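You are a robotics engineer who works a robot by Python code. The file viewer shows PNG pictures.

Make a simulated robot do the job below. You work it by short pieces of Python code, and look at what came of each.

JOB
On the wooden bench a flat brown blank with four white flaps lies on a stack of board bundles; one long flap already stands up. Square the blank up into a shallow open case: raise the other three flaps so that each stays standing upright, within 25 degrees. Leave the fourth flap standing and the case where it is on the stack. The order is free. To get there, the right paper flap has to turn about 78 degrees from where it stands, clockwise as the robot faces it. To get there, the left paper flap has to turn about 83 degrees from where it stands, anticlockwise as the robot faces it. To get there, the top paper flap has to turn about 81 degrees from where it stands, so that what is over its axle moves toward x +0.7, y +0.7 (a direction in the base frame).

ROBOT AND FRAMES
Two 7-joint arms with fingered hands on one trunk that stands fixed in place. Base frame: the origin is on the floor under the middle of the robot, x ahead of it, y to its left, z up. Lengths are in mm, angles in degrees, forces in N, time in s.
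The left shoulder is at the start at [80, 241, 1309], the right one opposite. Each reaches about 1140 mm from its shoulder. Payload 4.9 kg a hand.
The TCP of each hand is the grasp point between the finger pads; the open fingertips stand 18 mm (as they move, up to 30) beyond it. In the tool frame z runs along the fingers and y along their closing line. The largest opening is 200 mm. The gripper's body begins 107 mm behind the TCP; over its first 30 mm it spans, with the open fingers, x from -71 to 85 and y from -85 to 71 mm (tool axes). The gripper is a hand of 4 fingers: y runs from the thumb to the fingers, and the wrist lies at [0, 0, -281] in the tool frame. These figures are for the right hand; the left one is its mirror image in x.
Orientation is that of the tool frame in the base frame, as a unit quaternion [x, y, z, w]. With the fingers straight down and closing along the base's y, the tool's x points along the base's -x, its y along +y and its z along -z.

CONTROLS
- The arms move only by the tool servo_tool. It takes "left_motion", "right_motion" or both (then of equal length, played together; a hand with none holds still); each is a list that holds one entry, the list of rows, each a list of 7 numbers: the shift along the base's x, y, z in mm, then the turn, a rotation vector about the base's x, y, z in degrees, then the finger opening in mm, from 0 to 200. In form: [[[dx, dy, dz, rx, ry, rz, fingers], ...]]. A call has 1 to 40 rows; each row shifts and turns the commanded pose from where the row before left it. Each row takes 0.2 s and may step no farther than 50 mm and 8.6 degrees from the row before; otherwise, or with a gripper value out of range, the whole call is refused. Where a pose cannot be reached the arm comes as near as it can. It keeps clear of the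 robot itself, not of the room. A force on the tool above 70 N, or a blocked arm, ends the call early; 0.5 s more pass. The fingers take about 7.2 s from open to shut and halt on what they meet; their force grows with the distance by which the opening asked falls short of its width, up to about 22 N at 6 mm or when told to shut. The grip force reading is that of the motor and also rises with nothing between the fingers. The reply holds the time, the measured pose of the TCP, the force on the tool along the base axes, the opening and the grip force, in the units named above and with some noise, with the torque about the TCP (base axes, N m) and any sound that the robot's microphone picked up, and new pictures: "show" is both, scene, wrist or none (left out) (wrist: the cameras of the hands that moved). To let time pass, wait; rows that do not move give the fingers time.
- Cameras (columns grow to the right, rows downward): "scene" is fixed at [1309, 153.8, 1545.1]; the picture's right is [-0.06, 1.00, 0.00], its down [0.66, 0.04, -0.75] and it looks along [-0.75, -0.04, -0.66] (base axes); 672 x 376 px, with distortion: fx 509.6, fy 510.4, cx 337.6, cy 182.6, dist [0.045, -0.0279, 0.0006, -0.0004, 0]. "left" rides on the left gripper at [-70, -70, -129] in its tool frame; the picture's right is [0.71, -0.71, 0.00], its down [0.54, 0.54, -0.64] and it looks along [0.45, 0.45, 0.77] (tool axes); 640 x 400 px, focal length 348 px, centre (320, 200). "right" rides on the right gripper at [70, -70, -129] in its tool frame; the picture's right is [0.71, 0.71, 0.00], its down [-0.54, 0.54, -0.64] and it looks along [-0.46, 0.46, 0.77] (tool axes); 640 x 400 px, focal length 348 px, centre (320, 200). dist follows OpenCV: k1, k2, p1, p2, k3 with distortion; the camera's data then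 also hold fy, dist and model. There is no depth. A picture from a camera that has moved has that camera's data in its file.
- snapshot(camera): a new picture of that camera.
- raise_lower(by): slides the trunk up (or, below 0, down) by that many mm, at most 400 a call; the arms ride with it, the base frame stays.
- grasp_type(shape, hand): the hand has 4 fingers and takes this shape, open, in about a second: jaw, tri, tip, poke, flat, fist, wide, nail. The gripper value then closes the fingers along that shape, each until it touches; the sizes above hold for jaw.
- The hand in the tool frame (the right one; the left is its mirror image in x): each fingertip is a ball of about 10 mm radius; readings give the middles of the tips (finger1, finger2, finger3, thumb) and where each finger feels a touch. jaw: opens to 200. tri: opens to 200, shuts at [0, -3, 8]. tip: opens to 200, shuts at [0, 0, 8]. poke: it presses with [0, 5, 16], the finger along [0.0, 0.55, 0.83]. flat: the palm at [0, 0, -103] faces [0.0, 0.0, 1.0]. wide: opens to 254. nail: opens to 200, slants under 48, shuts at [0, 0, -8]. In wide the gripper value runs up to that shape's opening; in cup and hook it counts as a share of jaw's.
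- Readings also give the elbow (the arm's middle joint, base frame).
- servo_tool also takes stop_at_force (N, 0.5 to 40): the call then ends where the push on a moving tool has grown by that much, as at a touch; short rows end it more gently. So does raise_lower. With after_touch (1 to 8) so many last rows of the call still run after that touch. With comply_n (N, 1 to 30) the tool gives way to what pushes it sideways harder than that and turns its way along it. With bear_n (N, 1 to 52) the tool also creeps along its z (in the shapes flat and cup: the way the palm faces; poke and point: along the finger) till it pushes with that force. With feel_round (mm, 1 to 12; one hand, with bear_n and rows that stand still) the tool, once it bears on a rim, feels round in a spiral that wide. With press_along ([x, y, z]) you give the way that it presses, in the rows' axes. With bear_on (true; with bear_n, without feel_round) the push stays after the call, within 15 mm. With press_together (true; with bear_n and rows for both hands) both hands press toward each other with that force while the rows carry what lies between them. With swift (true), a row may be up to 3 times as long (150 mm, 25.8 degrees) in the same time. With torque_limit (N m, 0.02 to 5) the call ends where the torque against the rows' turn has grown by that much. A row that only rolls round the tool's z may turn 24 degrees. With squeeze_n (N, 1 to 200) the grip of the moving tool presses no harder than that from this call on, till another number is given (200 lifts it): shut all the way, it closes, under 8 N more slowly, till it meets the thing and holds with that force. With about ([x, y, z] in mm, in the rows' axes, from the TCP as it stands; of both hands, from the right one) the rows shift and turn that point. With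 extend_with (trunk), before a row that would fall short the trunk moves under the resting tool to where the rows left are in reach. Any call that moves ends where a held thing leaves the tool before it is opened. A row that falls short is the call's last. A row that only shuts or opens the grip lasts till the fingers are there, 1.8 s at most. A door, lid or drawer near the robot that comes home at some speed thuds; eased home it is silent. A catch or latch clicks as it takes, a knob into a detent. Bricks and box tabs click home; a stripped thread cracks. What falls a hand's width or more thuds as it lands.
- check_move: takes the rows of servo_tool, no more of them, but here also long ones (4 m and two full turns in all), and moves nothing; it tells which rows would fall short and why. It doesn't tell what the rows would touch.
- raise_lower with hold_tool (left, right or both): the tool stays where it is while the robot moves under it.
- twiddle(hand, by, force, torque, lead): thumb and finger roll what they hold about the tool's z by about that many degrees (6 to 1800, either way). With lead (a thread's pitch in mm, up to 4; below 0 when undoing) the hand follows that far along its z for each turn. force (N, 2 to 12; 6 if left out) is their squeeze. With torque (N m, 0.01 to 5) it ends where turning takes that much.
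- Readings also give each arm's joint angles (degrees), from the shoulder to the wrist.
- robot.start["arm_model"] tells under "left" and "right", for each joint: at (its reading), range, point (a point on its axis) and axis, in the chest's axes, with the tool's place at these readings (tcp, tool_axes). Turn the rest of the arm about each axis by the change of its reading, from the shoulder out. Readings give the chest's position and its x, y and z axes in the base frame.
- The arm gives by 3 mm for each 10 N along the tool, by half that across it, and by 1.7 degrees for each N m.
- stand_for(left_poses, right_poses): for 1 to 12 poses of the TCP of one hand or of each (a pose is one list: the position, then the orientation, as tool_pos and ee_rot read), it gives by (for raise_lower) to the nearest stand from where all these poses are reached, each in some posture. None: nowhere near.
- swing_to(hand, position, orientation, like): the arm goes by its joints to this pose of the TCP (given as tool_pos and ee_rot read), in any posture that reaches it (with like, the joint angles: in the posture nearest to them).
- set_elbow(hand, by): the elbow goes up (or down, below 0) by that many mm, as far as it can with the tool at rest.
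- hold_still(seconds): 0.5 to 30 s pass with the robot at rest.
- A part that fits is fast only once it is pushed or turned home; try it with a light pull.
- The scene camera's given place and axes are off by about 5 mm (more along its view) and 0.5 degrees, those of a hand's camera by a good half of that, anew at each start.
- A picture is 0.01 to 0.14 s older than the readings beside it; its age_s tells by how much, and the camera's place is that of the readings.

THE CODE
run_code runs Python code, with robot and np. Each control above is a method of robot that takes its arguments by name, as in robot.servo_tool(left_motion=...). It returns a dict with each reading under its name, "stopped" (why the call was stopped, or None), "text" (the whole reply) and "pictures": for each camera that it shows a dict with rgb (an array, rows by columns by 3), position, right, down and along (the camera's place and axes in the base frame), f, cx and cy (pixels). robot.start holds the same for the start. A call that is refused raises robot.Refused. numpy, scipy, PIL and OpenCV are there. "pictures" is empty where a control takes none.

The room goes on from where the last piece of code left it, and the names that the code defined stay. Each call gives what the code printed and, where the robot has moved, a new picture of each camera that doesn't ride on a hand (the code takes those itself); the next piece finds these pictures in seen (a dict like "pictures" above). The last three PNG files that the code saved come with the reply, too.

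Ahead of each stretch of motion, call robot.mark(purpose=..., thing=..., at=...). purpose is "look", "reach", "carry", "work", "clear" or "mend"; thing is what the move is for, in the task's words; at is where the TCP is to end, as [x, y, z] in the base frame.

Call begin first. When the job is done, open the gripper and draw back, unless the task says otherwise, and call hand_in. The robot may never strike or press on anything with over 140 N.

Request:
begin()

```text
The code runs in /workdir/runs/start0.
time: 0.0
left_tool_pos: [532.1, 421.0, 1161.8]
left_ee_rot: [-0.001, 1.0, 0.0, -0.001]
left_wrist_force: [-0.1, 0.3, 0.6]
left_moment: [-0.01, -0.05, -0.04]
left_gripper_width: 200.0
left_gripper_force: 0.0
left_shape: jaw
left_fingertips: [[-110.2, 0.5, 8.4], [-0.3, 109.6, 7.7], [109.9, -0.3, 8.4], [0.2, -109.6, 8.5]]
left_joint angles: [80.5, 102.7, -79.1, 120.5, -73.7, 92.5, -48.3]
left_elbow: [192.8, 661.3, 1412.6]
right_tool_pos: [764.0, -140.7, 1112.1]
right_ee_rot: [-0.001, 1.0, -0.001, 0.0]
right_wrist_force: [0.5, -0.4, 0.0]
right_moment: [-0.01, -0.01, 0.02]
right_gripper_width: 200.1
right_gripper_force: 0.0
right_shape: jaw
right_fingertips: [[109.0, 0.2, 7.7], [0.3, 109.0, 7.6], [-109.3, 0.3, 8.6], [0.6, -109.3, 8.1]]
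right_joint angles: [27.2, 77.2, -62.3, 85.0, 73.0, -115.5, -39.3]
right_elbow: [486.3, -409.7, 1226.9]
trunk travel left (down, up): [-327.0, 513.0]
chest position: [5.9, 1.3, 1308.5]
chest axes: [[1.0, 0.0002, -0.0045], [-0.0002, 1.0, -0.0013], [0.0045, 0.0013, 1.0]]
at 0 s; pictures: scene
```

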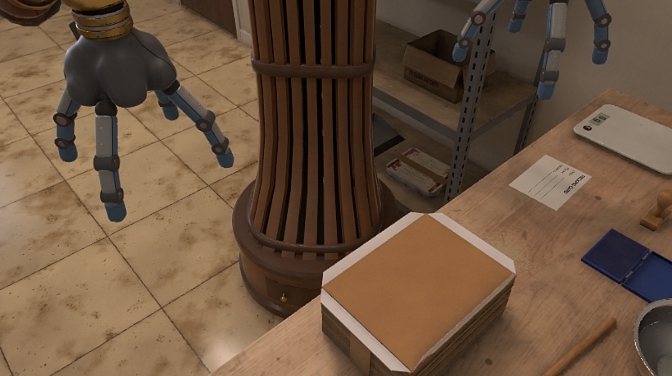

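```python
from PIL import Image
import cv2
print(robot.start.keys())
print(robot.start['arm_model'])
pics={}
for c in ['scene','left','right']:
    r=robot.snapshot(camera=c)
    p=r['pictures'][c]; pics[c]=p
    print(c,{k:v for k,v in p.items() if k!='rgb'})
    Image.fromarray(p['rgb']).save(c+'0.png')
im=Image.fromarray(pics['scene']['rgb']).crop((300,190,540,376)).resize((1200,930),Image.BICUBIC); im.save('scene0z.png')
```

```text
dict_keys(['stopped', 'text', 'time', 'left_tool_pos', 'left_ee_rot', 'left_wrist_force', 'left_moment', 'left_gripper_width', 'left_gripper_force', 'left_shape', 'left_fingertips', 'left_joint angles', 'left_elbow', 'right_tool_pos', 'right_ee_rot', 'right_wrist_force', 'right_moment', 'right_gripper_width', 'right_gripper_force', 'right_shape', 'right_fingertips', 'right_joint angles', 'right_elbow', 'trunk travel left (down, up)', 'chest position', 'chest axes', 'pictures', 'arm_model'])
{'left': {'at': [80.45, 102.73, -79.15, 120.48, -73.7, 92.55, -48.33], 'range': [[-107.0, 107.0], [-66.0, 124.0], [-147.0, 147.0], [2.0, 147.0], [-164.0, 164.0], [-115.0, 115.0], [-172.0, 172.0]], 'point': [[73.5, 239.1, 111.1], [74.0, 239.2, 0.8], [95.6, 368.2, 30.6], [185.7, 660.8, 108.0], [310.3, 603.2, 126.4], [519.8, 416.9, 140.1], [520.3, 417.0, 70.1]], 'axis': [[-0.0045, -0.0013, 1.0], [0.9861, -0.1659, 0.0043], [-0.1608, -0.9616, -0.2223], [0.226, 0.1834, -0.9567], [-0.7464, 0.6637, -0.049], [0.6642, 0.7475, 0.0068], [-0.008, -0.002, 1.0]], 'slides': [False, False, False, False, False, False, False], 'tcp': [522.0, 417.5, -140.6], 'tool_axes': [[-1.0, -0.0008, -0.008], [-0.0008, 1.0, 0.002], [0.008, 0.002, -1.0]]}, 'right': {'at': [27.21, 77.16, -62.31, 84.99, 73.0, -115.46, -39.33], 'range': [[-107.0, 107.0], [-66.0, 124.0], [-147.0, 147.0],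 [2.0, 147.0], [-164.0, 164.0], [-115.0, 115.0], [-172.0, 172.0]], 'point': [[73.5, -242.8, 110.5], [74.0, -242.6, 0.2], [190.5, -302.4, -29.2], [482.7, -411.3, -78.8], [591.9, -340.1, -32.0], [751.5, -144.2, 90.2], [752.0, -144.1, 20.2]], 'axis': [[0.0045, 0.0013, -1.0], [-0.4573, -0.8893, -0.0032], [0.8681, -0.4455, -0.2189], [-0.0414, -0.5044, 0.8625], [0.5686, 0.6979, 0.4355], [0.7736, -0.6337, 0.0055], [0.0082, 0.0014, -1.0]], 'slides': [False, False, False, False, False, False, False], 'tcp': [753.8, -143.9, -190.5], 'tool_axes': [[-1.0, -0.0001, -0.0082], [-0.0001, 1.0, 0.0014], [0.0082, 0.0014, -1.0]]}}
scene {'position': array([1309. ,  153.8, 1545.1]), 'right': array([-0.0569,  0.9984,  0.    ]), 'down': array([ 0.6554,  0.0373, -0.7543]), 'along': array([-0.7531, -0.0429, -0.6565]), 'f': 509.6, 'cx': 337.6, 'cy': 182.6, 'fy': 510.4, 'dist': array([ 0.045 , -0.0279,  0.0006, -0.0004,  0.    ]), 'model': 'radial', 'age_s': 0.058}
left {'position': array([ 603.2,  352. , 1292.4]), 'right': array([-0.7058, -0.7084,  0.0011]), 'down': array([-0.5417,  0.5406,  0.6436]), 'along': array([-0.4566,  0.4537, -0.7653]), 'f': 348.1, 'cx': 320.0, 'cy': 200.0, 'age_s': 0.016}
right {'position': array([ 694.4, -209.6, 1242.7]), 'right': array([-7.073e-01,  7.069e-01, -4.000e-04]), 'down': array([0.5416, 0.5423, 0.6422]), 'along': array([ 0.4542,  0.454 , -0.7665]), 'f': 348.1, 'cx': 320.0, 'cy': 200.0, 'age_s': 0.028}
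at 0 s; pictures: left0.png, right0.png, scene0z.png
```

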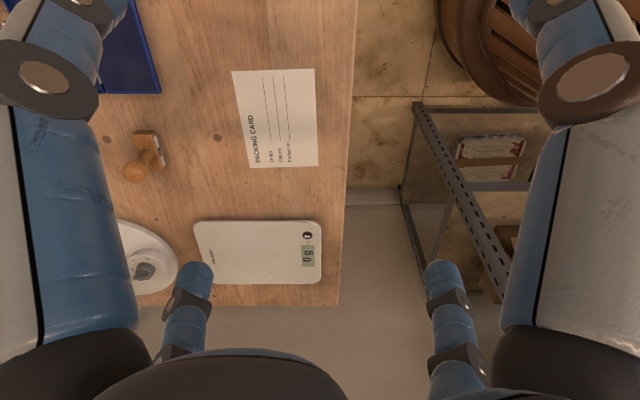

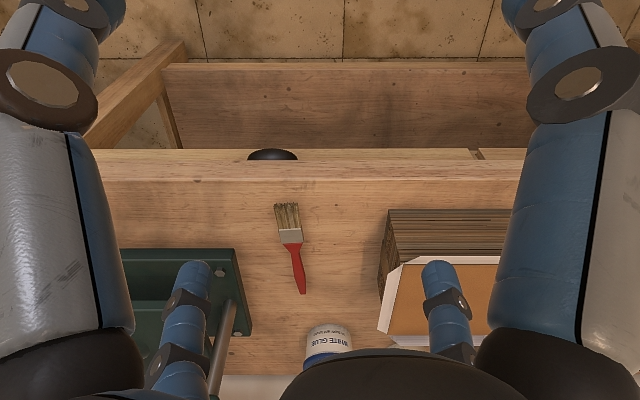

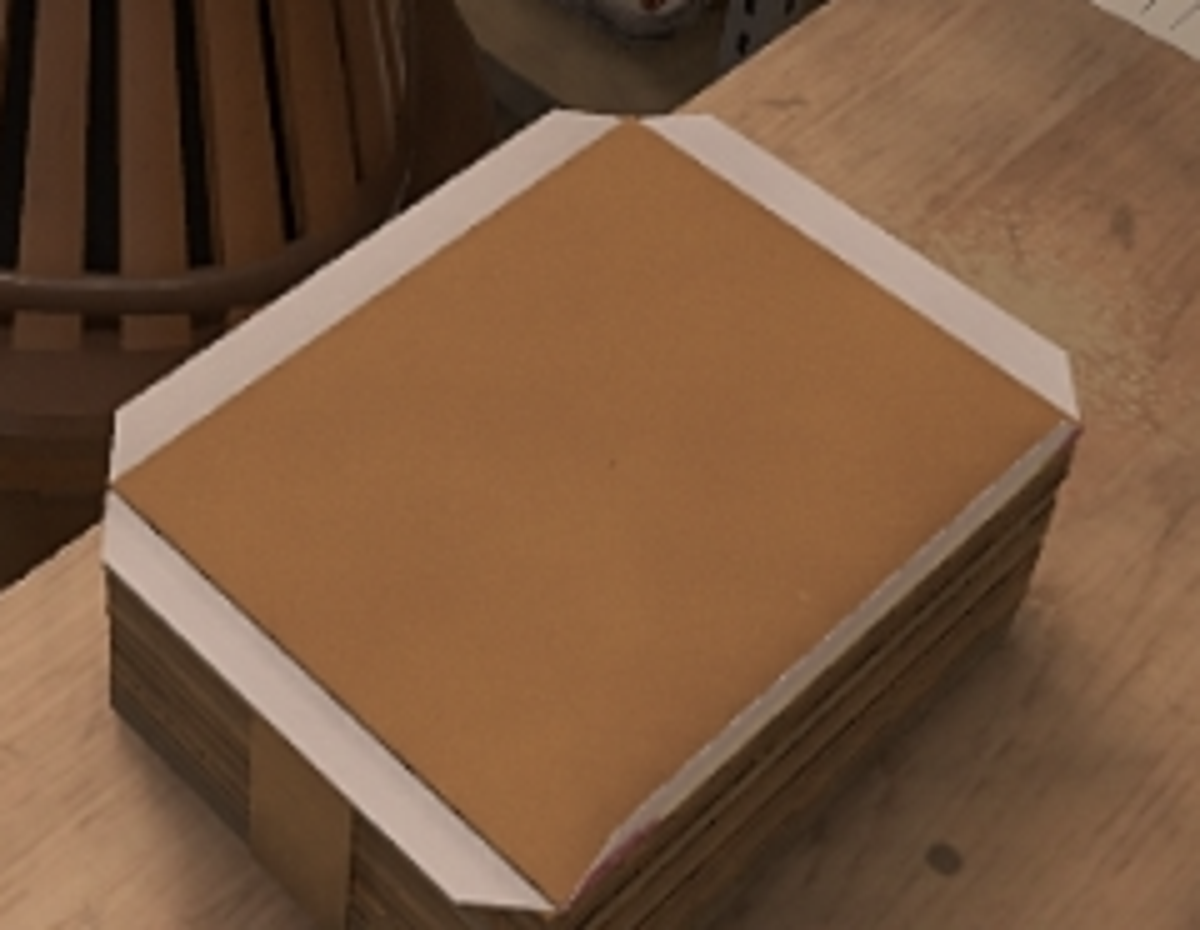

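```python
def zoom(p,box,s,name):
    im=Image.fromarray(p['rgb']).crop(box); im=im.resize((im.width*s,im.height*s),Image.BICUBIC); im.save(name)
zoom(pics['right'],(360,195,520,365),6,'a.png')
zoom(pics['scene'],(310,250,430,376),8,'b.png')
zoom(pics['scene'],(400,200,530,320),8,'c.png')
```

```text
at 0 s; pictures: a.png, b.png, c.png
```

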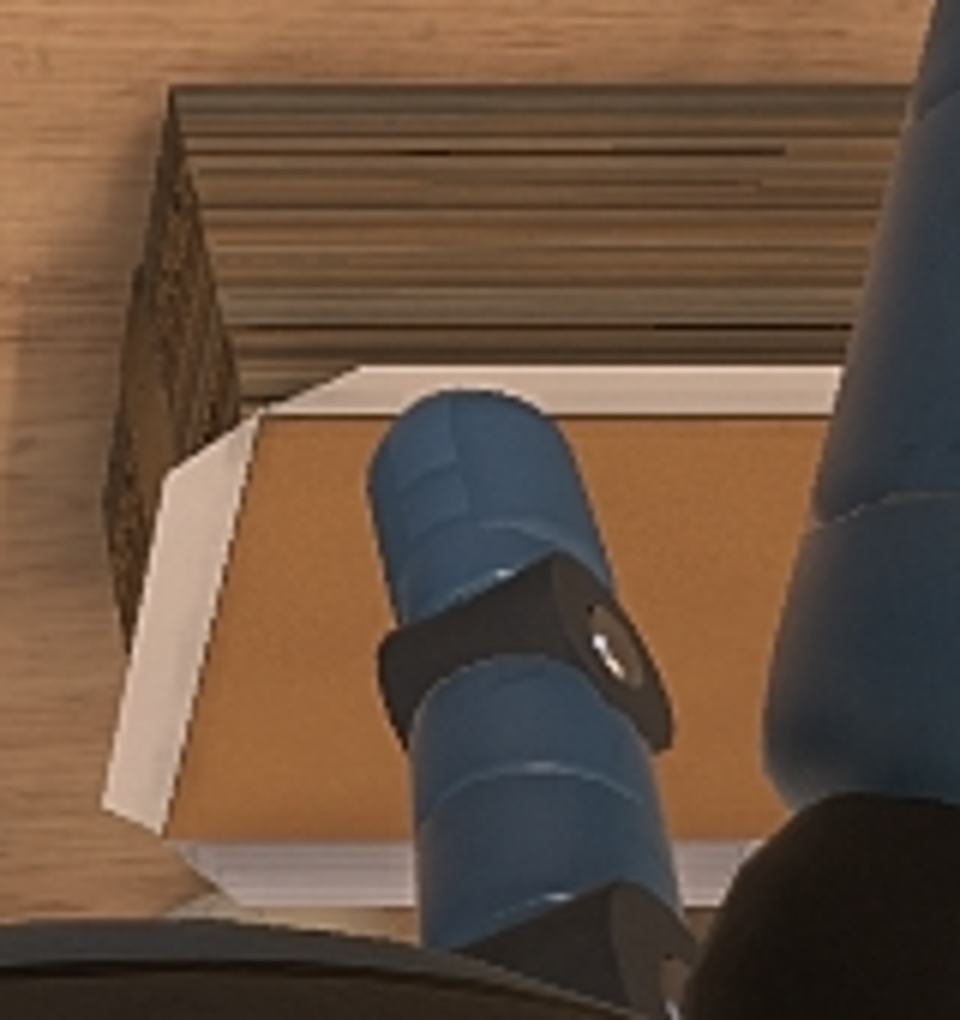

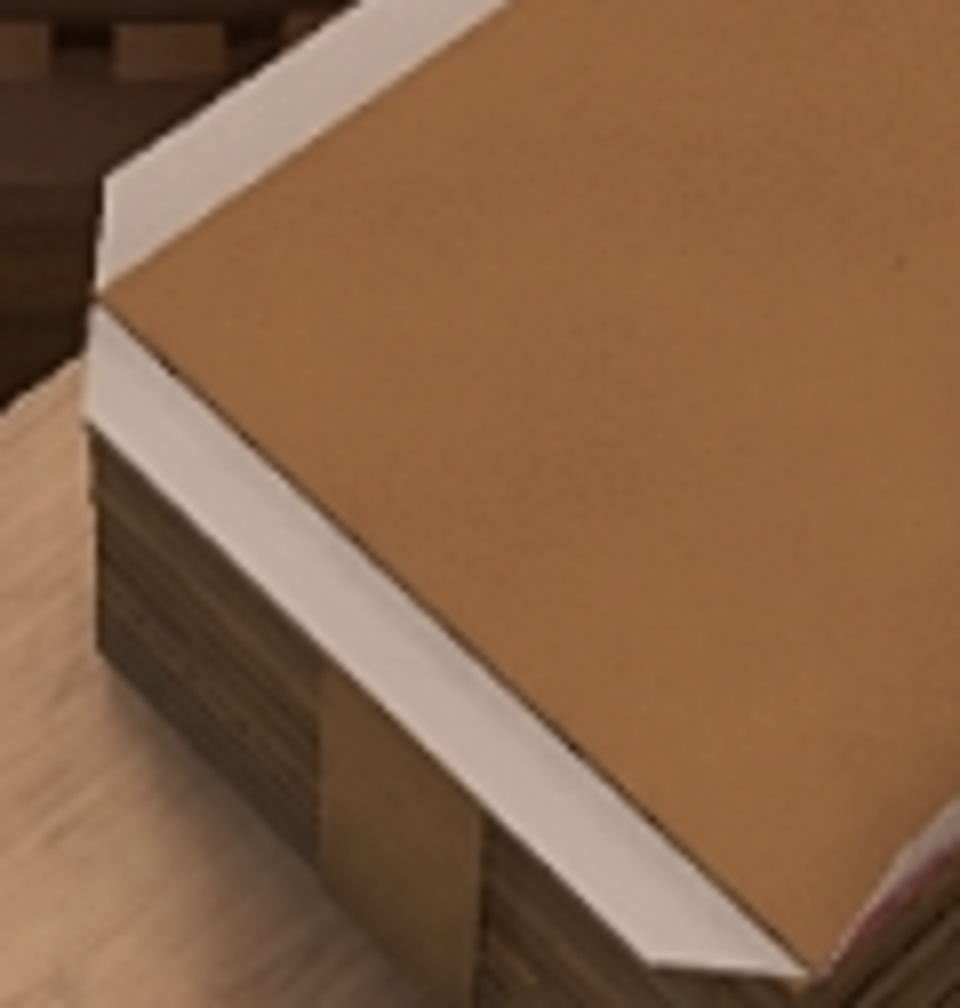

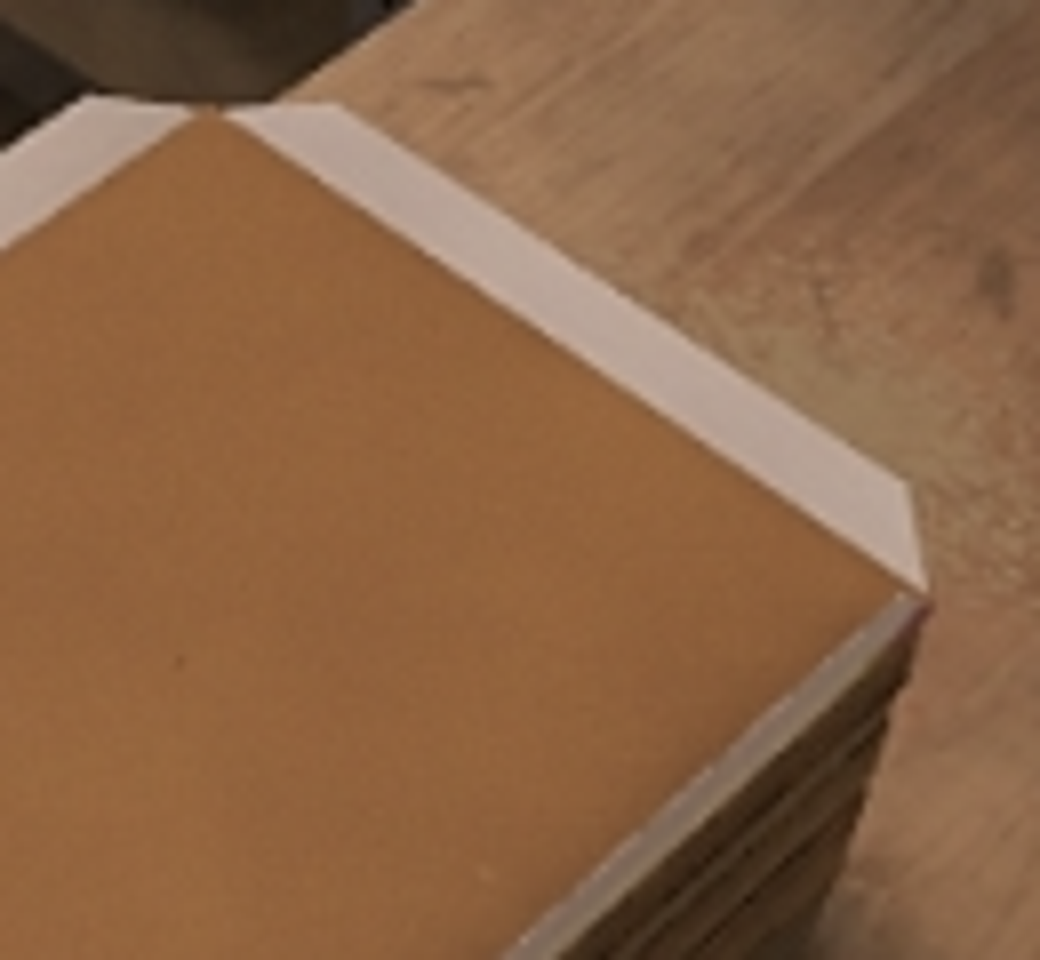

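```python
def ray(p,u,v):
    # u,v in continuous coords (pixel edge = integer)
    if 'dist' in p:
        K=np.array([[p['f'],0,p['cx']],[0,p['fy'],p['cy']],[0,0,1]])
        x,y=cv2.undistortPoints(np.array([[[u,v]]],float),K,np.array(p['dist']))[0,0]
    else:
        x=(u-p['cx'])/p['f']; y=(v-p['cy'])/p['f']
    d=x*np.array(p['right'])+y*np.array(p['down'])+np.array(p['along'])
    return np.array(p['position'],float),d/np.linalg.norm(d)
def proj(p,P):
    q=np.array(P,float)-p['position']
    x=q@p['right']/(q@p['along']); y=q@p['down']/(q@p['along'])
    if 'dist' in p:
        k1,k2,p1,p2,k3=p['dist']; r2=x*x+y*y; s=1+k1*r2+k2*r2*r2
        x,y=x*s+2*p1*x*y+p2*(r2+2*x*x), y*s+p1*(r2+2*y*y)+2*p2*x*y
    return np.array([p['cx']+p['f']*x,p['cy']+p.get('fy',p['f'])*y])
def tri(rays):
    A=np.zeros((3,3));b=np.zeros(3)
    for o,d in rays:
        M=np.eye(3)-np.outer(d,d);A+=M;b+=M@o
    P=np.linalg.solve(A,b)
    return P,[np.linalg.norm(np.cross(P-o,d)) for o,d in rays]
def onz(p,u,v,z):
    o,d=ray(p,u,v); return o+d*(z-o[2])/d[2]
np.set_printoptions(precision=1,suppress=True)
S,Rr,L=pics['scene'],pics['right'],pics['left']
pairs={'A':((310+98/8,250+298/8),(360+263/6,195+415/6)),
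'B':((310+820/8,250+978/8),(360+165/6,195+838/6)),
'Rflap near':((310+84/8,250+418/8),(360+166/6,195+476/6)),
'Rflap far':((310+650/8,250+964/8),(360+101/6,195+806/6)),
'Nflap right':((310+106/8,250+178/8),(360+362/6,195+366/6)),
'stack bottom A':((310+98/8,250+655/8),(360+171/6,195+88/6)),
}
for k,(a,b) in pairs.items():
    print(k,*tri([ray(S,*a),ray(Rr,*b)]))
# card corners for left-scene consistency
for a,b in [((509.5,185.5),(314.5,68.5)),((546,154.5),(318,165.5)),((592,176),(249,168)),((556,211),(232,71))]:
    print(*tri([ray(S,*a),ray(L,*b)]))
for z in [880,900,920]:
    c=[onz(S,*uv,z) for uv in [(322.3,287.3),(412.5,372.3),(516.5,275),(426,213.1)]]
    print(z,c,[np.linalg.norm(c[i]-c[(i+1)%4]) for i in range(4)])
```

```text
A [862.4 106.9 959. ] [np.float64(0.38402852559211664), np.float64(0.3840285255921818)]
B [982.7 227.5 959.2] [np.float64(0.8177407516672429), np.float64(0.8177407516672955)]
Rflap near [888.6 106.8 960.4] [np.float64(0.6860286241868047), np.float64(0.6860286241866015)]
Rflap far [983.  201.4 960.7] [np.float64(0.6216445394630574), np.float64(0.6216445394630465)]
Nflap right [837.6 106.2 961.3] [np.float64(0.19267369122875042), np.float64(0.19267369122869726)]
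stack bottom A [866.2 105.5 853.8] [np.float64(0.7759237338951029), np.float64(0.7759237338951196)]
[496.5 465.2 846.7] [np.float64(1.9718925511987049), np.float64(1.9718925511987349)]
[390.8 564.4 850.5] [np.float64(2.7617006443900642), np.float64(2.7617006443898897)]
[464.3 638.7 855.2] [np.float64(3.3796646607734675), np.float64(3.3796646607732823)]
[568.8 540.1 848.7] [np.float64(2.765129409502603), np.float64(2.7651294095027166)]
880 [array([802.7, 100.4, 880. ]), array([939.4, 236.8, 880. ]), array([759. , 415.9, 880. ]), array([622.7, 279.2, 880. ])] [np.float64(193.15694558517652), np.float64(254.2563305707508), np.float64(193.0267173808066), np.float64(253.77322688521807)]
900 [array([817.9, 102. , 900. ]), array([950.5, 234.3, 900. ]), array([775.5, 408.1, 900. ]), array([643.3, 275.5, 900. ])] [np.float64(187.3485875763004), np.float64(246.61067335918102), np.float64(187.22227542077638), np.float64(246.14209692325096)]
920 [array([833.2, 103.6, 920. ]), array([961.6, 231.8, 920. ]), array([792. , 400.2, 920. ]), array([664. , 271.7, 920. ])] [np.float64(181.54022956742426), np.float64(238.9650161476114), np.float64(181.41783346074604), np.float64(238.51096696128363)]
at 0 s; pictures: none, as the robot has not moved
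```

```python
z=959.1
c=[onz(S,*uv,z) for uv in [(322.3,287.3),(412.5,372.3),(516.5,275),(426,213.1)]]
print(c,[np.linalg.norm(c[i]-c[(i+1)%4]) for i in range(4)])
A,B,C,D=c
O=np.mean(c,0); U=(B-A+C-D);U/=np.linalg.norm(U); Z=np.array([0,0,1.]);V=np.cross(Z,U)
print(O,U*1000,np.degrees(np.arctan2(U[1],U[0])))
M=np.array([U,V,Z]).T
def loc(P): return M.T@(np.array(P)-O)
def glob(p): return O+M@np.array(p,float)
for k,(a,b) in pairs.items():
    print(k,loc(tri([ray(S,*a),ray(Rr,*b)])[0]))
print('N left',loc(onz(S,400+86/8,200+96/8,961.5)))
print('L near',loc(onz(S,400+336/8,200+103/8,962)))
print('L far',loc(onz(S,400+908/8,200+484/8,962)))
for n,uv in {'stack bot C':(300+1005/5,190+640/5),'bench edge1':(212,375),'bench edge2':(607,90),'pad1':(581,260),'pad2':(611,229),'pad3':(648,303),'stick':(614,321),'stick2':(548,375),'bowl':(635,335)}.items():
    print(n,loc(onz(S,*uv,852)))
for n,uv in {'brush':(286,203),'brush2':(303,294),'glue':(328,330),'green':(234,249),'green2':(252,336),'edge':(300,181)}.items():
    print(n,loc(onz(Rr,*uv,852)))
# standing flap top corner
print(loc(tri([ray(S,300+637/5,190+812/5),ray(Rr,360+238/6,195+906/6)])[0]))
print('tcp',loc(robot.start['left_tool_pos']),loc(robot.start['right_tool_pos']), loc([80,241,1309]),loc([80,-241,1309]))
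print(robot.start['text'])
```

```text
[array([862.9, 106.7, 959.1]), array([983.4, 226.9, 959.1]), array([824.4, 384.8, 959.1]), array([704.3, 264.3, 959.1])] [np.float64(170.1848896600713), np.float64(224.01775629899248), np.float64(170.07014942888694), np.float64(223.59210788563792)]
[843.7 245.7 959.1] [706.8 707.4   0. ] 45.020819328293456
A [ -85.  -111.3   -0.1]
B [  85.4 -111.1    0.1]
Rflap near [ -66.6 -129.8    1.3]
Rflap far [  67.1 -129.8    1.6]
Nflap right [-102.9  -94.2    2.2]
stack bottom A [ -83.3 -115.  -105.3]
N left [-102.2   93.1    2.4]
L near [-66.7 129.1   2.9]
L far [ 67.4 129.5   2.9]
stack bot C [  84.3  112.4 -107.1]
bench edge1 [-136.8 -278.3 -107.1]
bench edge2 [-138.2  898.3 -107.1]
pad1 [ 107.3  317.2 -107.1]
pad2 [ 106.   428.3 -107.1]
pad3 [ 223.4  313.4 -107.1]
stick [ 203.5  239.9 -107.1]
stick2 [ 183.8   82.1 -107.1]
bowl [ 236.2  239.7 -107.1]
brush [ -94.5 -266.5 -107.1]
brush2 [ 131.8 -248.6 -107.1]
glue [ 261.1 -199.3 -107.1]
green [   5.9 -359.2 -107.1]
green2 [ 286.  -364.4 -107.1]
edge [-135.  -244.4 -107.1]
[ 86.6 -91.8  19.6]
tcp [-96.3 344.4 202.7] [-329.7 -216.7  153. ] [-543.2  536.9  349.9] [-884.1  196.2  349.9]
time: 0.0
left_tool_pos: [532.1, 421.0, 1161.8]
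left_ee_rot: [-0.001, 1.0, 0.0, -0.001]
left_wrist_force: [-0.1, 0.3, 0.6]
left_moment: [-0.01, -0.05, -0.04]
left_gripper_width: 200.0
left_gripper_force: 0.0
left_shape: jaw
left_fingertips: [[-110.2, 0.5, 8.4], [-0.3, 109.6, 7.7], [109.9, -0.3, 8.4], [0.2, -109.6, 8.5]]
left_joint angles: [80.5, 102.7, -79.1, 120.5, -73.7, 92.5, -48.3]
left_elbow: [192.8, 661.3, 1412.6]
right_tool_pos: [764.0, -140.7, 1112.1]
right_ee_rot: [-0.001, 1.0, -0.001, 0.0]
right_wrist_force: [0.5, -0.4, 0.0]
right_moment: [-0.01, -0.01, 0.02]
right_gripper_width: 200.1
right_gripper_force: 0.0
right_shape: jaw
right_fingertips: [[109.0, 0.2, 7.7], [0.3, 109.0, 7.6], [-109.3, 0.3, 8.6], [0.6, -109.3, 8.1]]
right_joint angles: [27.2, 77.2, -62.3, 85.0, 73.0, -115.5, -39.3]
right_elbow: [486.3, -409.7, 1226.9]
trunk travel left (down, up): [-327.0, 513.0]
chest position: [5.9, 1.3, 1308.5]
chest axes: [[1.0, 0.0002, -0.0045], [-0.0002, 1.0, -0.0013], [0.0045, 0.0013, 1.0]]
at 0 s; pictures: none, as the robot has not moved
```

```python
robot.mark(purpose='reach',thing='brown blank',at=[float(x) for x in glob([10,55,12])])
r=robot.grasp_type(shape='poke',hand='left')
r=robot.grasp_type(shape='poke',hand='right')
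print(r['text']); last=r
P1={}
for c in ['scene','left','right']:
    P1[c]=robot.snapshot(camera=c)['pictures'][c]
Image.fromarray(P1['left']['rgb']).save('a.png');Image.fromarray(P1['right']['rgb']).save('b.png')
zoom(P1['scene'],(20,0,280,240),4,'c.png')
```

```text
time: 3.2
left_tool_pos: [532.5, 421.0, 1161.7]
left_ee_rot: [0.0, 1.0, -0.001, -0.001]
left_wrist_force: [-0.1, 0.2, 0.9]
left_moment: [0.0, 0.0, -0.02]
left_gripper_width: 0.0
left_gripper_force: 0.0
left_shape: poke
left_fingertips: [[-34.3, 0.1, -39.8], [-1.3, 33.3, -38.5], [34.3, 0.1, -39.0], [-0.6, 0.0, 8.9]]
left_joint angles: [80.4, 102.7, -79.2, 120.4, -73.7, 92.6, -48.4]
left_elbow: [191.9, 661.6, 1411.7]
right_tool_pos: [764.4, -140.8, 1112.5]
right_ee_rot: [-0.001, 1.0, -0.001, 0.0]
right_wrist_force: [-0.2, 0.4, 0.5]
right_moment: [0.0, 0.02, -0.01]
right_gripper_width: 0.0
right_gripper_force: 0.0
right_shape: poke
right_fingertips: [[32.8, -0.5, -36.4], [-0.1, 33.2, -34.9], [-33.1, 0.1, -36.9], [0.0, 1.1, 8.7]]
right_joint angles: [27.1, 77.2, -62.3, 84.8, 73.0, -115.5, -39.4]
right_elbow: [488.3, -410.1, 1227.1]
trunk travel left (down, up): [-327.0, 513.0]
chest position: [6.0, 1.3, 1308.5]
chest axes: [[1.0, 0.0, -0.0045], [0.0, 1.0, -0.0013], [0.0045, 0.0013, 1.0]]
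at 3 s; pictures: scene, a.png, b.png, c.png
```

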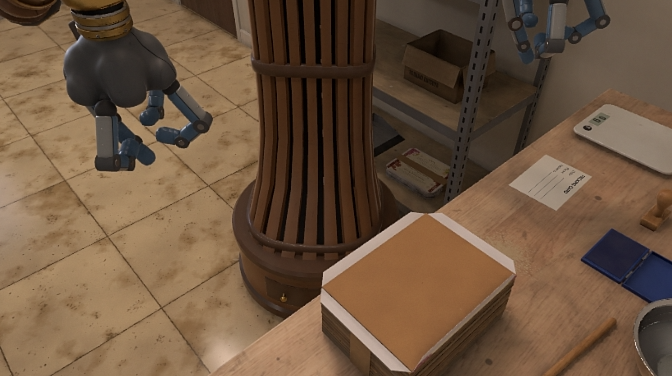

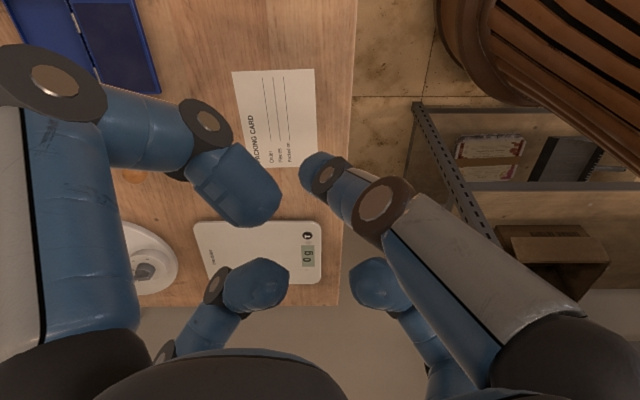

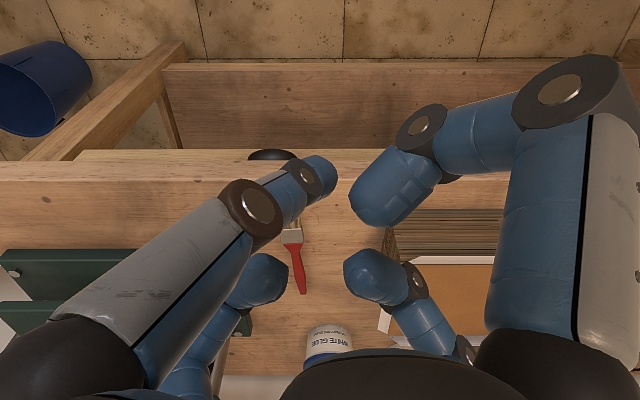

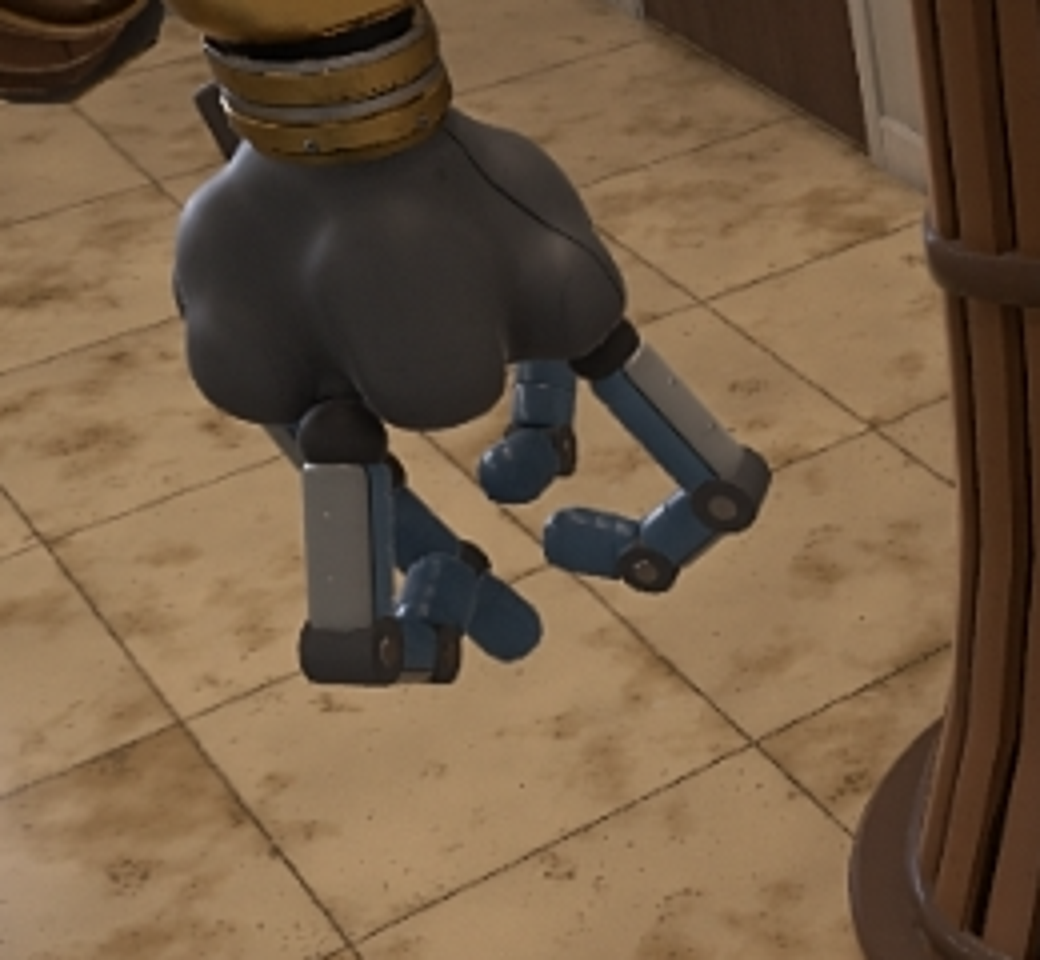

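```python
from scipy.spatial.transform import Rotation as Rot, Slerp
from scipy.optimize import least_squares, minimize
def pose(r,h): return np.array(r[h+'_tool_pos'],float),Rot.from_quat(r[h+'_ee_rot'])
p,Rq=pose(last,'right')
def toolplane(pic,uv,ax,val):
    o,d=ray(pic,*uv); o=Rq.inv().apply(o-p); d=Rq.inv().apply(d); return o+d*(val-o[ax])/d[ax]
print('f1 PIP',toolplane(P1['right'],(560,89),1,-11),'DIP',toolplane(P1['right'],(419,126),1,-10))
print('th PIP',toolplane(P1['right'],(256,204),0,11),'DIP',toolplane(P1['right'],(307,176),0,10))
print('f2 PIP',toolplane(P1['scene'],(20+722/4,508/4),0,-11),'DIP',toolplane(P1['scene'],(20+648/4,570/4),0,-10),'base',toolplane(P1['scene'],(20+600/4,345/4),0,0))
print('tip in scene',proj(P1['scene'],p+Rq.apply([0,1.1,8.7])),'seen',20+511/4,628/4)
print('tip in right',proj(P1['right'],p+Rq.apply([0,1.1,8.7])))
AM=robot.start['arm_model']; CP=np.array(last['chest position']); CA=np.array(last['chest axes']).T
def fk(h,q,dz=0):
    m=AM[h]; R=np.eye(3); t=np.zeros(3); pts=[]
    for i in range(7):
        a=np.array(m['axis'][i]); a=a/np.linalg.norm(a); pt=np.array(m['point'][i])
        pts.append(R@pt+t)
        Ri=Rot.from_rotvec(a*np.radians(q[i]-m['at'][i])).as_matrix()
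        t=R@(pt-Ri@pt)+t; R=R@Ri
    P=R@np.array(m['tcp'])+t; Rt=R@np.array(m['tool_axes']).T
    c=CP+[0,0,dz]
    return c+CA@P,Rot.from_matrix(CA@Rt),[c+CA@x for x in pts]
def ik(h,P,Rt,q0,dz=0):
    rg=np.array(AM[h]['range']); q0=np.clip(q0,rg[:,0]+1.1,rg[:,1]-1.1)
    def f(q):
        a,b,_=fk(h,q,dz); return np.r_[a-P,(b*Rt.inv()).as_rotvec()*300,(q-q0)*0.02]
    s=least_squares(f,q0,bounds=(rg[:,0]+1,rg[:,1]-1)); return s.x,np.linalg.norm(s.fun[:6])
for h in ['left','right']:
    a,b,pts=fk(h,last[h+'_joint angles']); print(a,b.as_quat(),pts[3])
    print([np.linalg.norm(fk(h,[0,0,0,e,0,0,0])[2][5]-fk(h,[0,0,0,e,0,0,0])[2][1]) for e in [2,10,20,30,40,50,60]])
zoom(P1['right'],(280,135,360,215),10,'a.png');zoom(P1['left'],(280,135,360,215),10,'b.png')
```

```text
f1 PIP [ 85.1 -11.  -57.6] DIP [ 54.6 -10.  -32.2]
th PIP [ 11.  -36.2 -55.2] DIP [ 10.  -16.5 -21.5]
f2 PIP [-11.   86.9 -53.7] DIP [-10.   57.2 -26.8] base [   0.    55.4 -105.7]
tip in scene [149.  157.4] seen 147.75 157.0
tip in right [320.7 171.9]
[ 527.6  418.8 1164.7] [-0.  1.  0.  0.] [ 192.6  662.2 1414.5]
[np.float64(861.3601436905162), np.float64(863.9939042758858), np.float64(861.3765300804431), np.float64(852.2139865684181), np.float64(836.5763496326697), np.float64(814.5832521797353), np.float64(786.4030310517912)]
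[ 759.3 -142.5 1114.8] [-0.  1. -0.  0.] [ 488.7 -409.3 1228.4]
[np.float64(861.409984659914), np.float64(864.0469968098982), np.float64(861.4333219458188), np.float64(852.2740458113451), np.float64(836.6392192942121), np.float64(814.6484537606915), np.float64(786.4700681249711)]
at 3 s; pictures: a.png, b.png
```

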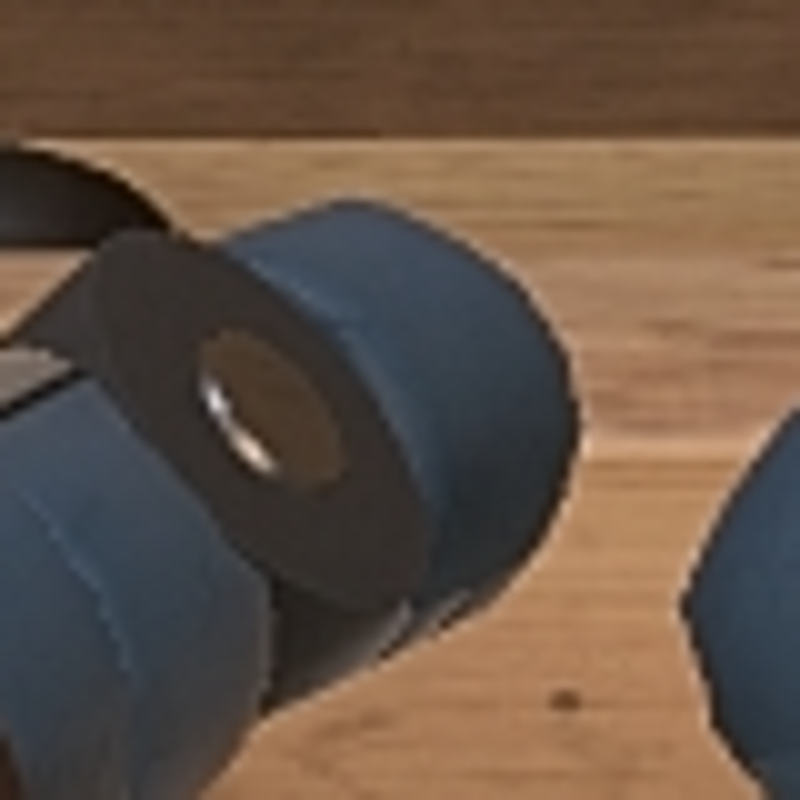

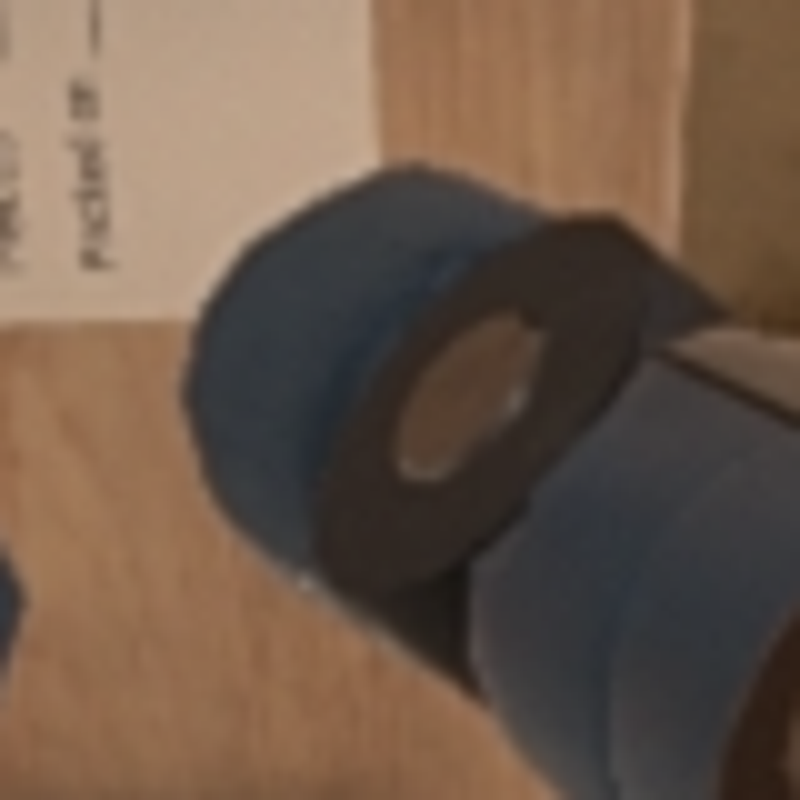

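```python
TIP={'right':np.array([0,1.0,8.6]),'left':np.array([-0.3,0.2,8.8])}
FD=np.array([0,0.55,0.835])
def seg(a,b,r,n): return [np.r_[np.array(a)+(np.array(b)-np.array(a))*t,r] for t in np.linspace(0,1,n)]
def handmodel(h):
    s=[]
    s+=seg((0,-55,-103),(0,-36,-52),13,4)+seg((0,-36,-52),(0,-24,-31),11,3)
    for d in [(1,0),(0,1),(-1,0)]:
        f=lambda r,z:(d[0]*r,d[1]*r,z)
        s+=seg(f(55,-105),f(90,-53),14,5)+seg(f(90,-53),f(57,-27),13,4)+seg(f(57,-27),f(33,-37),11,3)
    for a in range(0,360,45): s.append(np.r_[42*np.cos(np.radians(a)),42*np.sin(np.radians(a)),-135,36])
    s.append(np.r_[70,-70,-135,28]); s+=seg((0,0,-190),(0,0,-281),50,3)
    s=np.array(s,float)
    if h=='left': s[:,0]*=-1
    return s
HM={h:handmodel(h) for h in TIP}
RM=Rot.from_matrix(M)
def spheres(h,tip,Rl): # local frame
    return Rl.apply(HM[h][:,:3]-TIP[h])+tip,HM[h][:,3]
def boxd(P,lo,hi): return np.linalg.norm(np.maximum(0,np.maximum(np.array(lo)-P,P-np.array(hi))),axis=1)
BOX=[((-87,-116,-107),(87,116,0)),((-137,-900,-200),(500,900,-88)),((82,-112,0),(90,112,21)),
     ((-104,-112,0),(-80,112,21)),((-85,-131,0),(85,-107,21)),((-85,107,0),(85,131,21))]
def clear(h,tip,Rl):
    P,r=spheres(h,np.array(tip,float),Rl); return min((boxd(P,*b)-r).min() for b in BOX)
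def hh(tl,Rl,tr,Rr_):
    a,ra=spheres('left',np.array(tl,float),Rl); b,rb=spheres('right',np.array(tr,float),Rr_)
    return (np.linalg.norm(a[:,None]-b[None],axis=2)-ra[:,None]-rb[None]).min()
def tcp(h,tip,Rl): Rg=RM*Rl; return glob(tip)-Rg.apply(TIP[h]),Rg
SH={'left':loc([80,241,1309]),'right':loc([80,-241,1309])}
R0={h:RM.inv()*pose(last,h)[1] for h in TIP}
cands=Rot.random(300000,random_state=1)
def search(h,tips,inw,Rprev,amax,maxreach=815,cl=15,n=5,mininw=0.6):
    f=cands.apply(FD); al=np.degrees(np.arctan2(-f[:,2],f@inw))
    ok=(al<amax)&(al>5)&(f@inw>mininw)
    for t in tips:
        W=cands.apply(np.array([0,0,-281])-TIP[h])+t; ok&=np.linalg.norm(W-SH[h],axis=1)<maxreach
    idx=np.where(ok)[0]; ang=(cands[idx]*Rprev.inv()).magnitude(); out=[]
    for i in idx[np.argsort(ang)]:
        Rl=cands[int(i)]; c=min(clear(h,t,Rl) for t in tips)
        if c>cl:
            q,e=ik(h,*tcp(h,tips[0],Rl),np.array(last[h+'_joint angles']))
            print(h,'turn',round(np.degrees((Rl*Rprev.inv()).magnitude())),'f',Rl.apply(FD)*100,'z',Rl.apply([0,0,100]),'al',round(al[i]),'cl',round(c),q,round(e))
            out.append(Rl)
            if len(out)>=n:break
    return out
oN=search('right',[np.array([-103,-55,-17.]),np.array([-90,-55,15.])],np.array([1,0,0]),R0['right'],30)
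oR=search('right',[np.array([-35,-131,-17.]),np.array([-35,-117,15.])],np.array([0,1,0]),R0['right'],30)
oL=search('left',[np.array([0,131,-17.]),np.array([0,117,15.])],np.array([0,-1,0]),R0['left'],30)
```

```text
right turn 112 f [ 82.2  37.2 -43.2] z [99.4 -5.6 -9. ] al 28 cl 16 [ 36.7  36.7 -84.8  94.7  -3.7 -15.8 -90.2] 0
right turn 116 f [ 80.2  38.1 -46. ] z [99.6 -1.3 -8.9] al 30 cl 17 [ 37.3  39.5 -86.9  93.8  -0.8 -13.2 -94.2] 0
right turn 176 f [ 83.2 -34.3 -43.6] z [99.5  6.9 -7.2] al 28 cl 15 [  9.6  17.  -32.7  91.4  62.2 -31.3  83.1] 0
right turn 178 f [ 79.  -42.7 -44. ] z [99.5 -1.4 -9.9] al 29 cl 16 [  3.6  15.  -27.1  94.2  48.5 -30.1  91.5] 0
at 3 s; pictures: none, as the robot has not moved
```

```python
def clear(h,tip,Rl):
    P,r=spheres(h,np.array(tip,float),Rl); k=np.ones(len(r),bool); k[3:7]=False
    return min((boxd(P[k],*b)-r[k]).min() for b in BOX)
for cl in [6,12]:
    print('cl',cl)
    oN=search('right',[np.array([-103,-55,-17.]),np.array([-90,-55,15.])],np.array([1,0,0]),R0['right'],30,cl=cl,n=4);print()
    oR=search('right',[np.array([-35,-131,-17.]),np.array([-35,-117,15.])],np.array([0,1,0]),R0['right'],30,cl=cl,n=4);print()
    oL=search('left',[np.array([0,131,-17.]),np.array([0,117,15.])],np.array([0,-1,0]),R0['left'],30,cl=cl,n=4)
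```

```text
cl 6
right turn 57 f [ 92.8   3.9 -36.9] z [ 57.2   6.  -81.8] al 22 cl 6 [ 13.   51.5 -57.4  86.5  44.6 -77.4   7.5] 0
right turn 57 f [ 97.8   6.2 -19.9] z [ 71.7  -6.6 -69.4] al 12 cl 6 [ 17.   44.2 -60.7  95.4  30.2 -69.4  -1.3] 0
right turn 57 f [ 94.8  -2.  -31.8] z [ 61.6  -5.6 -78.5] al 19 cl 6 [ 13.6  49.1 -59.6  91.2  34.9 -76.5   8.6] 0
right turn 57 f [ 96.7   3.6 -25.1] z [ 67.2  -2.9 -74. ] al 15 cl 7 [ 15.6  46.4 -59.2  93.   34.7 -72.4   3.1] 0


left turn 71 f [ 70.4 -61.7 -35. ] z [ 19.9 -82.6 -52.7] al 30 cl 12 [  83.4   67.9 -102.3  111.  -113.6   29.  -102.6] 0
left turn 73 f [ 65.3 -65.8 -37.4] z [ 13.8 -80.1 -58.3] al 30 cl 11 [  81.5   68.7  -99.7  108.9 -105.    34.3 -114.7] 0
left turn 73 f [ 67.1 -65.3 -35.2] z [ 15.2 -86.5 -47.8] al 28 cl 8 [  85.1   62.4  -99.3  108.5 -102.4   30.6 -114.5] 0
left turn 73 f [ 62.3 -68.2 -38.3] z [  9.  -85.9 -50.4] al 29 cl 10 [  84.1   59.8  -94.9  106.1  -96.4   37.8 -122.6] 0
cl 12
right turn 68 f [ 77.1  57.5 -27.3] z [ 87.1   5.2 -48.8] al 20 cl 12 [ 29.9  45.6 -75.3  96.7  38.1 -44.7 -65.3] 0
right turn 70 f [ 80.   58.  -15.2] z [ 90.5   8.2 -41.8] al 11 cl 12 [ 30.7  41.1 -72.7  96.   40.9 -40.6 -66.9] 0
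right turn 71 f [ 83.5  53.7 -12.1] z [ 92.    3.7 -39. ] al 8 cl 12 [ 30.8  38.8 -72.4  97.2  34.8 -39.6 -62.3] 0
right turn 72 f [ 80.7  57.3 -14.5] z [ 91.6   6.7 -39.5] al 10 cl 13 [ 31.3  40.4 -73.5  96.4  38.8 -38.8 -67.1] 0


left turn 73 f [ 68.9 -64.6 -32.9] z [ 18.  -84.1 -50.9] al 27 cl 12 [  83.8   67.2 -102.1  110.  -109.    28.  -109.3] 0
left turn 75 f [ 63.  -69.2 -35.2] z [ 10.2 -85.1 -51.4] al 27 cl 12 [  83.9   61.6  -96.2  106.8  -97.9   36.3 -124.2] 0
left turn 75 f [ 63.7 -69.4 -33.6] z [ 11.3 -85.4 -50.8] al 26 cl 12 [  84.1   62.   -97.   107.2  -98.8   34.9 -124.1] 0
left turn 75 f [ 60.  -71.3 -36.4] z [  6.6 -84.6 -52.9] al 27 cl 13 [  83.1   60.4  -93.9  105.3  -95.1   40.2 -128.8] 0
at 3 s; pictures: none, as the robot has not moved
```

```python
FL={'N':(np.array([-85,0,0.]),np.array([-1,0,0.]),112),'R':(np.array([0,-111.5,0.]),np.array([0,-1,0.]),85),'L':(np.array([0,111.5,0.]),np.array([0,1,0.]),85),'F':(np.array([85,0,0.]),np.array([1,0,0.]),112)}
def flapd(P,k,th):
    c,o,hl=FL[k]; t=np.cross(Z,o); th=np.radians(th); e=o*np.cos(th)+Z*np.sin(th); n=np.cross(e,t)
    Q=(P-c)@np.array([e,t,n]).T
    return boxd(Q,(0,-hl+8,0),(19.5,hl-8,0))
def clear2(h,tip,Rl,ang,verbose=False):
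    P,r=spheres(h,np.array(tip,float),Rl); k=np.ones(len(r),bool); k[4:7]=False; P=P[k]; r=r[k]
    ds=[boxd(P,*BOX[0])-r,boxd(P,*BOX[1])-r]+[flapd(P,f,ang.get(f,90 if f=='F' else 10))-r for f in FL]
    ds=np.array(ds)
    if verbose: print(ds.min(1),ds.argmin(1))
    return ds.min()
def ft(k,along,out,up):
    c,o,_=FL[k]; a=np.array([0,1.,0]) if k=='N' else np.array([1.,0,0]); return c+a*along+o*out+Z*up
def stroke(k,along): return [(ft(k,along,20,-15),10),(ft(k,along,17,2),45),(ft(k,along,11,12),90),(ft(k,along,3,17),120)]
def search2(h,k,along,Rprev,amax,ang={},maxreach=825,cl=15,n=4,mininw=0.5,dz=0):
    inw=-FL[k][1]; st=stroke(k,along)
    f=cands.apply(FD); al=np.degrees(np.arctan2(-f[:,2],f@inw))
    ok=(al<amax)&(al>0)&(f@inw>mininw)
    W=cands.apply(np.array([0,0,-281])-TIP[h])+st[0][0]; rch=np.linalg.norm(W-SH[h]-[0,0,dz],axis=1); ok&=rch<maxreach
    idx=np.where(ok)[0]; an=(cands[idx]*Rprev.inv()).magnitude(); out=[]
    for i in idx[np.argsort(an)]:
        Rl=cands[int(i)]
        if clear2(h,st[0][0],Rl,{**ang,k:10})<cl: continue
        c=min(clear2(h,t,Rl,{**ang,k:a}) for t,a in st)
        if c>cl:
            q,e=ik(h,*tcp(h,st[0][0],Rl),np.array(last[h+'_joint angles']),dz)
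            print(h,k,'turn',round(np.degrees((Rl*Rprev.inv()).magnitude())),'f',Rl.apply(FD)*100,'z',Rl.apply([0,0,100]),'al',round(al[i]),'cl',round(c),'reach',round(rch[i]),q,round(e))
            out.append(Rl)
            if len(out)>=n:break
    print()
    return out
for cl in [8,12,16]:
    oR=search2('right','R',-50,R0['right'],32,cl=cl,maxreach=838)
oN=search2('right','N',-60,R0['right'],32,cl=16)
oL=search2('left','L',-20,R0['left'],30,cl=18)
```

```text
right R turn 42 f [ 49.6  74.3 -44.9] z [ 45.5  31.8 -83.2] al 31 cl 8 reach 828 [  3.6  68.7 -56.1  44.3  76.4 -73.5 -86.6] 0
right R turn 45 f [ 47.1  76.2 -44.5] z [ 45.7  33.2 -82.5] al 30 cl 10 reach 830 [  3.4  68.7 -55.6  43.4  77.2 -73.6 -90.4] 0
right R turn 46 f [ 51.   77.9 -36.4] z [ 48.1  39.  -78.5] al 25 cl 8 reach 835 [  3.2  67.9 -52.8  41.1  80.  -73.6 -90.1] 0
right R turn 47 f [ 50.2  74.9 -43.2] z [ 51.2  31.  -80.1] al 30 cl 9 reach 814 [  6.4  66.1 -56.4  50.1  75.5 -70.5 -89.3] 0

right R turn 48 f [ 41.6  78.  -46.8] z [ 44.1  33.6 -83.2] al 31 cl 14 reach 834 [  2.5  69.6 -55.6  41.3  77.8 -74.3 -96.3] 0
right R turn 63 f [ 31.8  84.4 -43.3] z [ 49.8  41.1 -76.4] al 27 cl 15 reach 835 [   3.5   67.4  -52.3   40.8   81.5  -73.  -115.4] 0
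right R turn 64 f [ 31.3  85.2 -41.9] z [ 50.1  42.6 -75.3] al 26 cl 15 reach 837 [   3.2   67.4  -51.5   39.7   82.3  -73.2 -117.1] 0
right R turn 64 f [ 33.   84.4 -42.2] z [ 51.9  41.2 -74.9] al 27 cl 14 reach 831 [   4.5   66.3  -52.1   42.9   81.5  -72.  -115.5] 0


right N turn 32 f [ 76.2  43.9 -47.6] z [ 52.9   6.7 -84.6] al 32 cl 19 reach 694 [ 15.5  58.6 -65.9  84.1  52.3 -74.9 -34.1] 0
right N turn 33 f [ 79.9  33.8 -49.7] z [ 53.5  -3.5 -84.4] al 32 cl 21 reach 681 [ 15.1  58.6 -67.9  86.9  45.5 -76.3 -26.5] 0
right N turn 33 f [ 79.6  34.9 -49.5] z [ 53.9  -3.  -84.2] al 32 cl 22 reach 681 [ 15.3  58.6 -67.9  87.   45.7 -75.9 -27.5] 0
right N turn 33 f [ 80.7  31.8 -49.7] z [ 54.   -5.8 -83.9] al 32 cl 21 reach 678 [ 15.1  58.5 -68.4  87.7  43.8 -76.4 -25.1] 0

left L turn 70 f [ 81.6 -50.6 -28. ] z [ 38.8 -68.2 -62. ] al 29 cl 21 reach 496 [  79.4   71.4 -104.5  121.  -146.2   44.9  -79.7] 0
left L turn 70 f [ 80.2 -52.7 -28.2] z [ 34.9 -75.9 -54.9] al 28 cl 23 reach 505 [  83.9   65.1 -103.4  119.6 -142.5   38.7  -82.9] 0
left L turn 71 f [ 82.9 -50.2 -24.7] z [ 39.2 -76.5 -51.2] al 26 cl 19 reach 498 [  85.5   61.6 -103.7  120.7 -148.5   39.2  -80.1] 0
left L turn 71 f [ 81.2 -52.2 -26.1] z [ 37.1 -74.6 -55.3] al 27 cl 23 reach 500 [  83.4   65.6 -103.9  120.3 -145.6   40.   -81.9] 0
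at 3 s; pictures: none, as the robot has not moved
```

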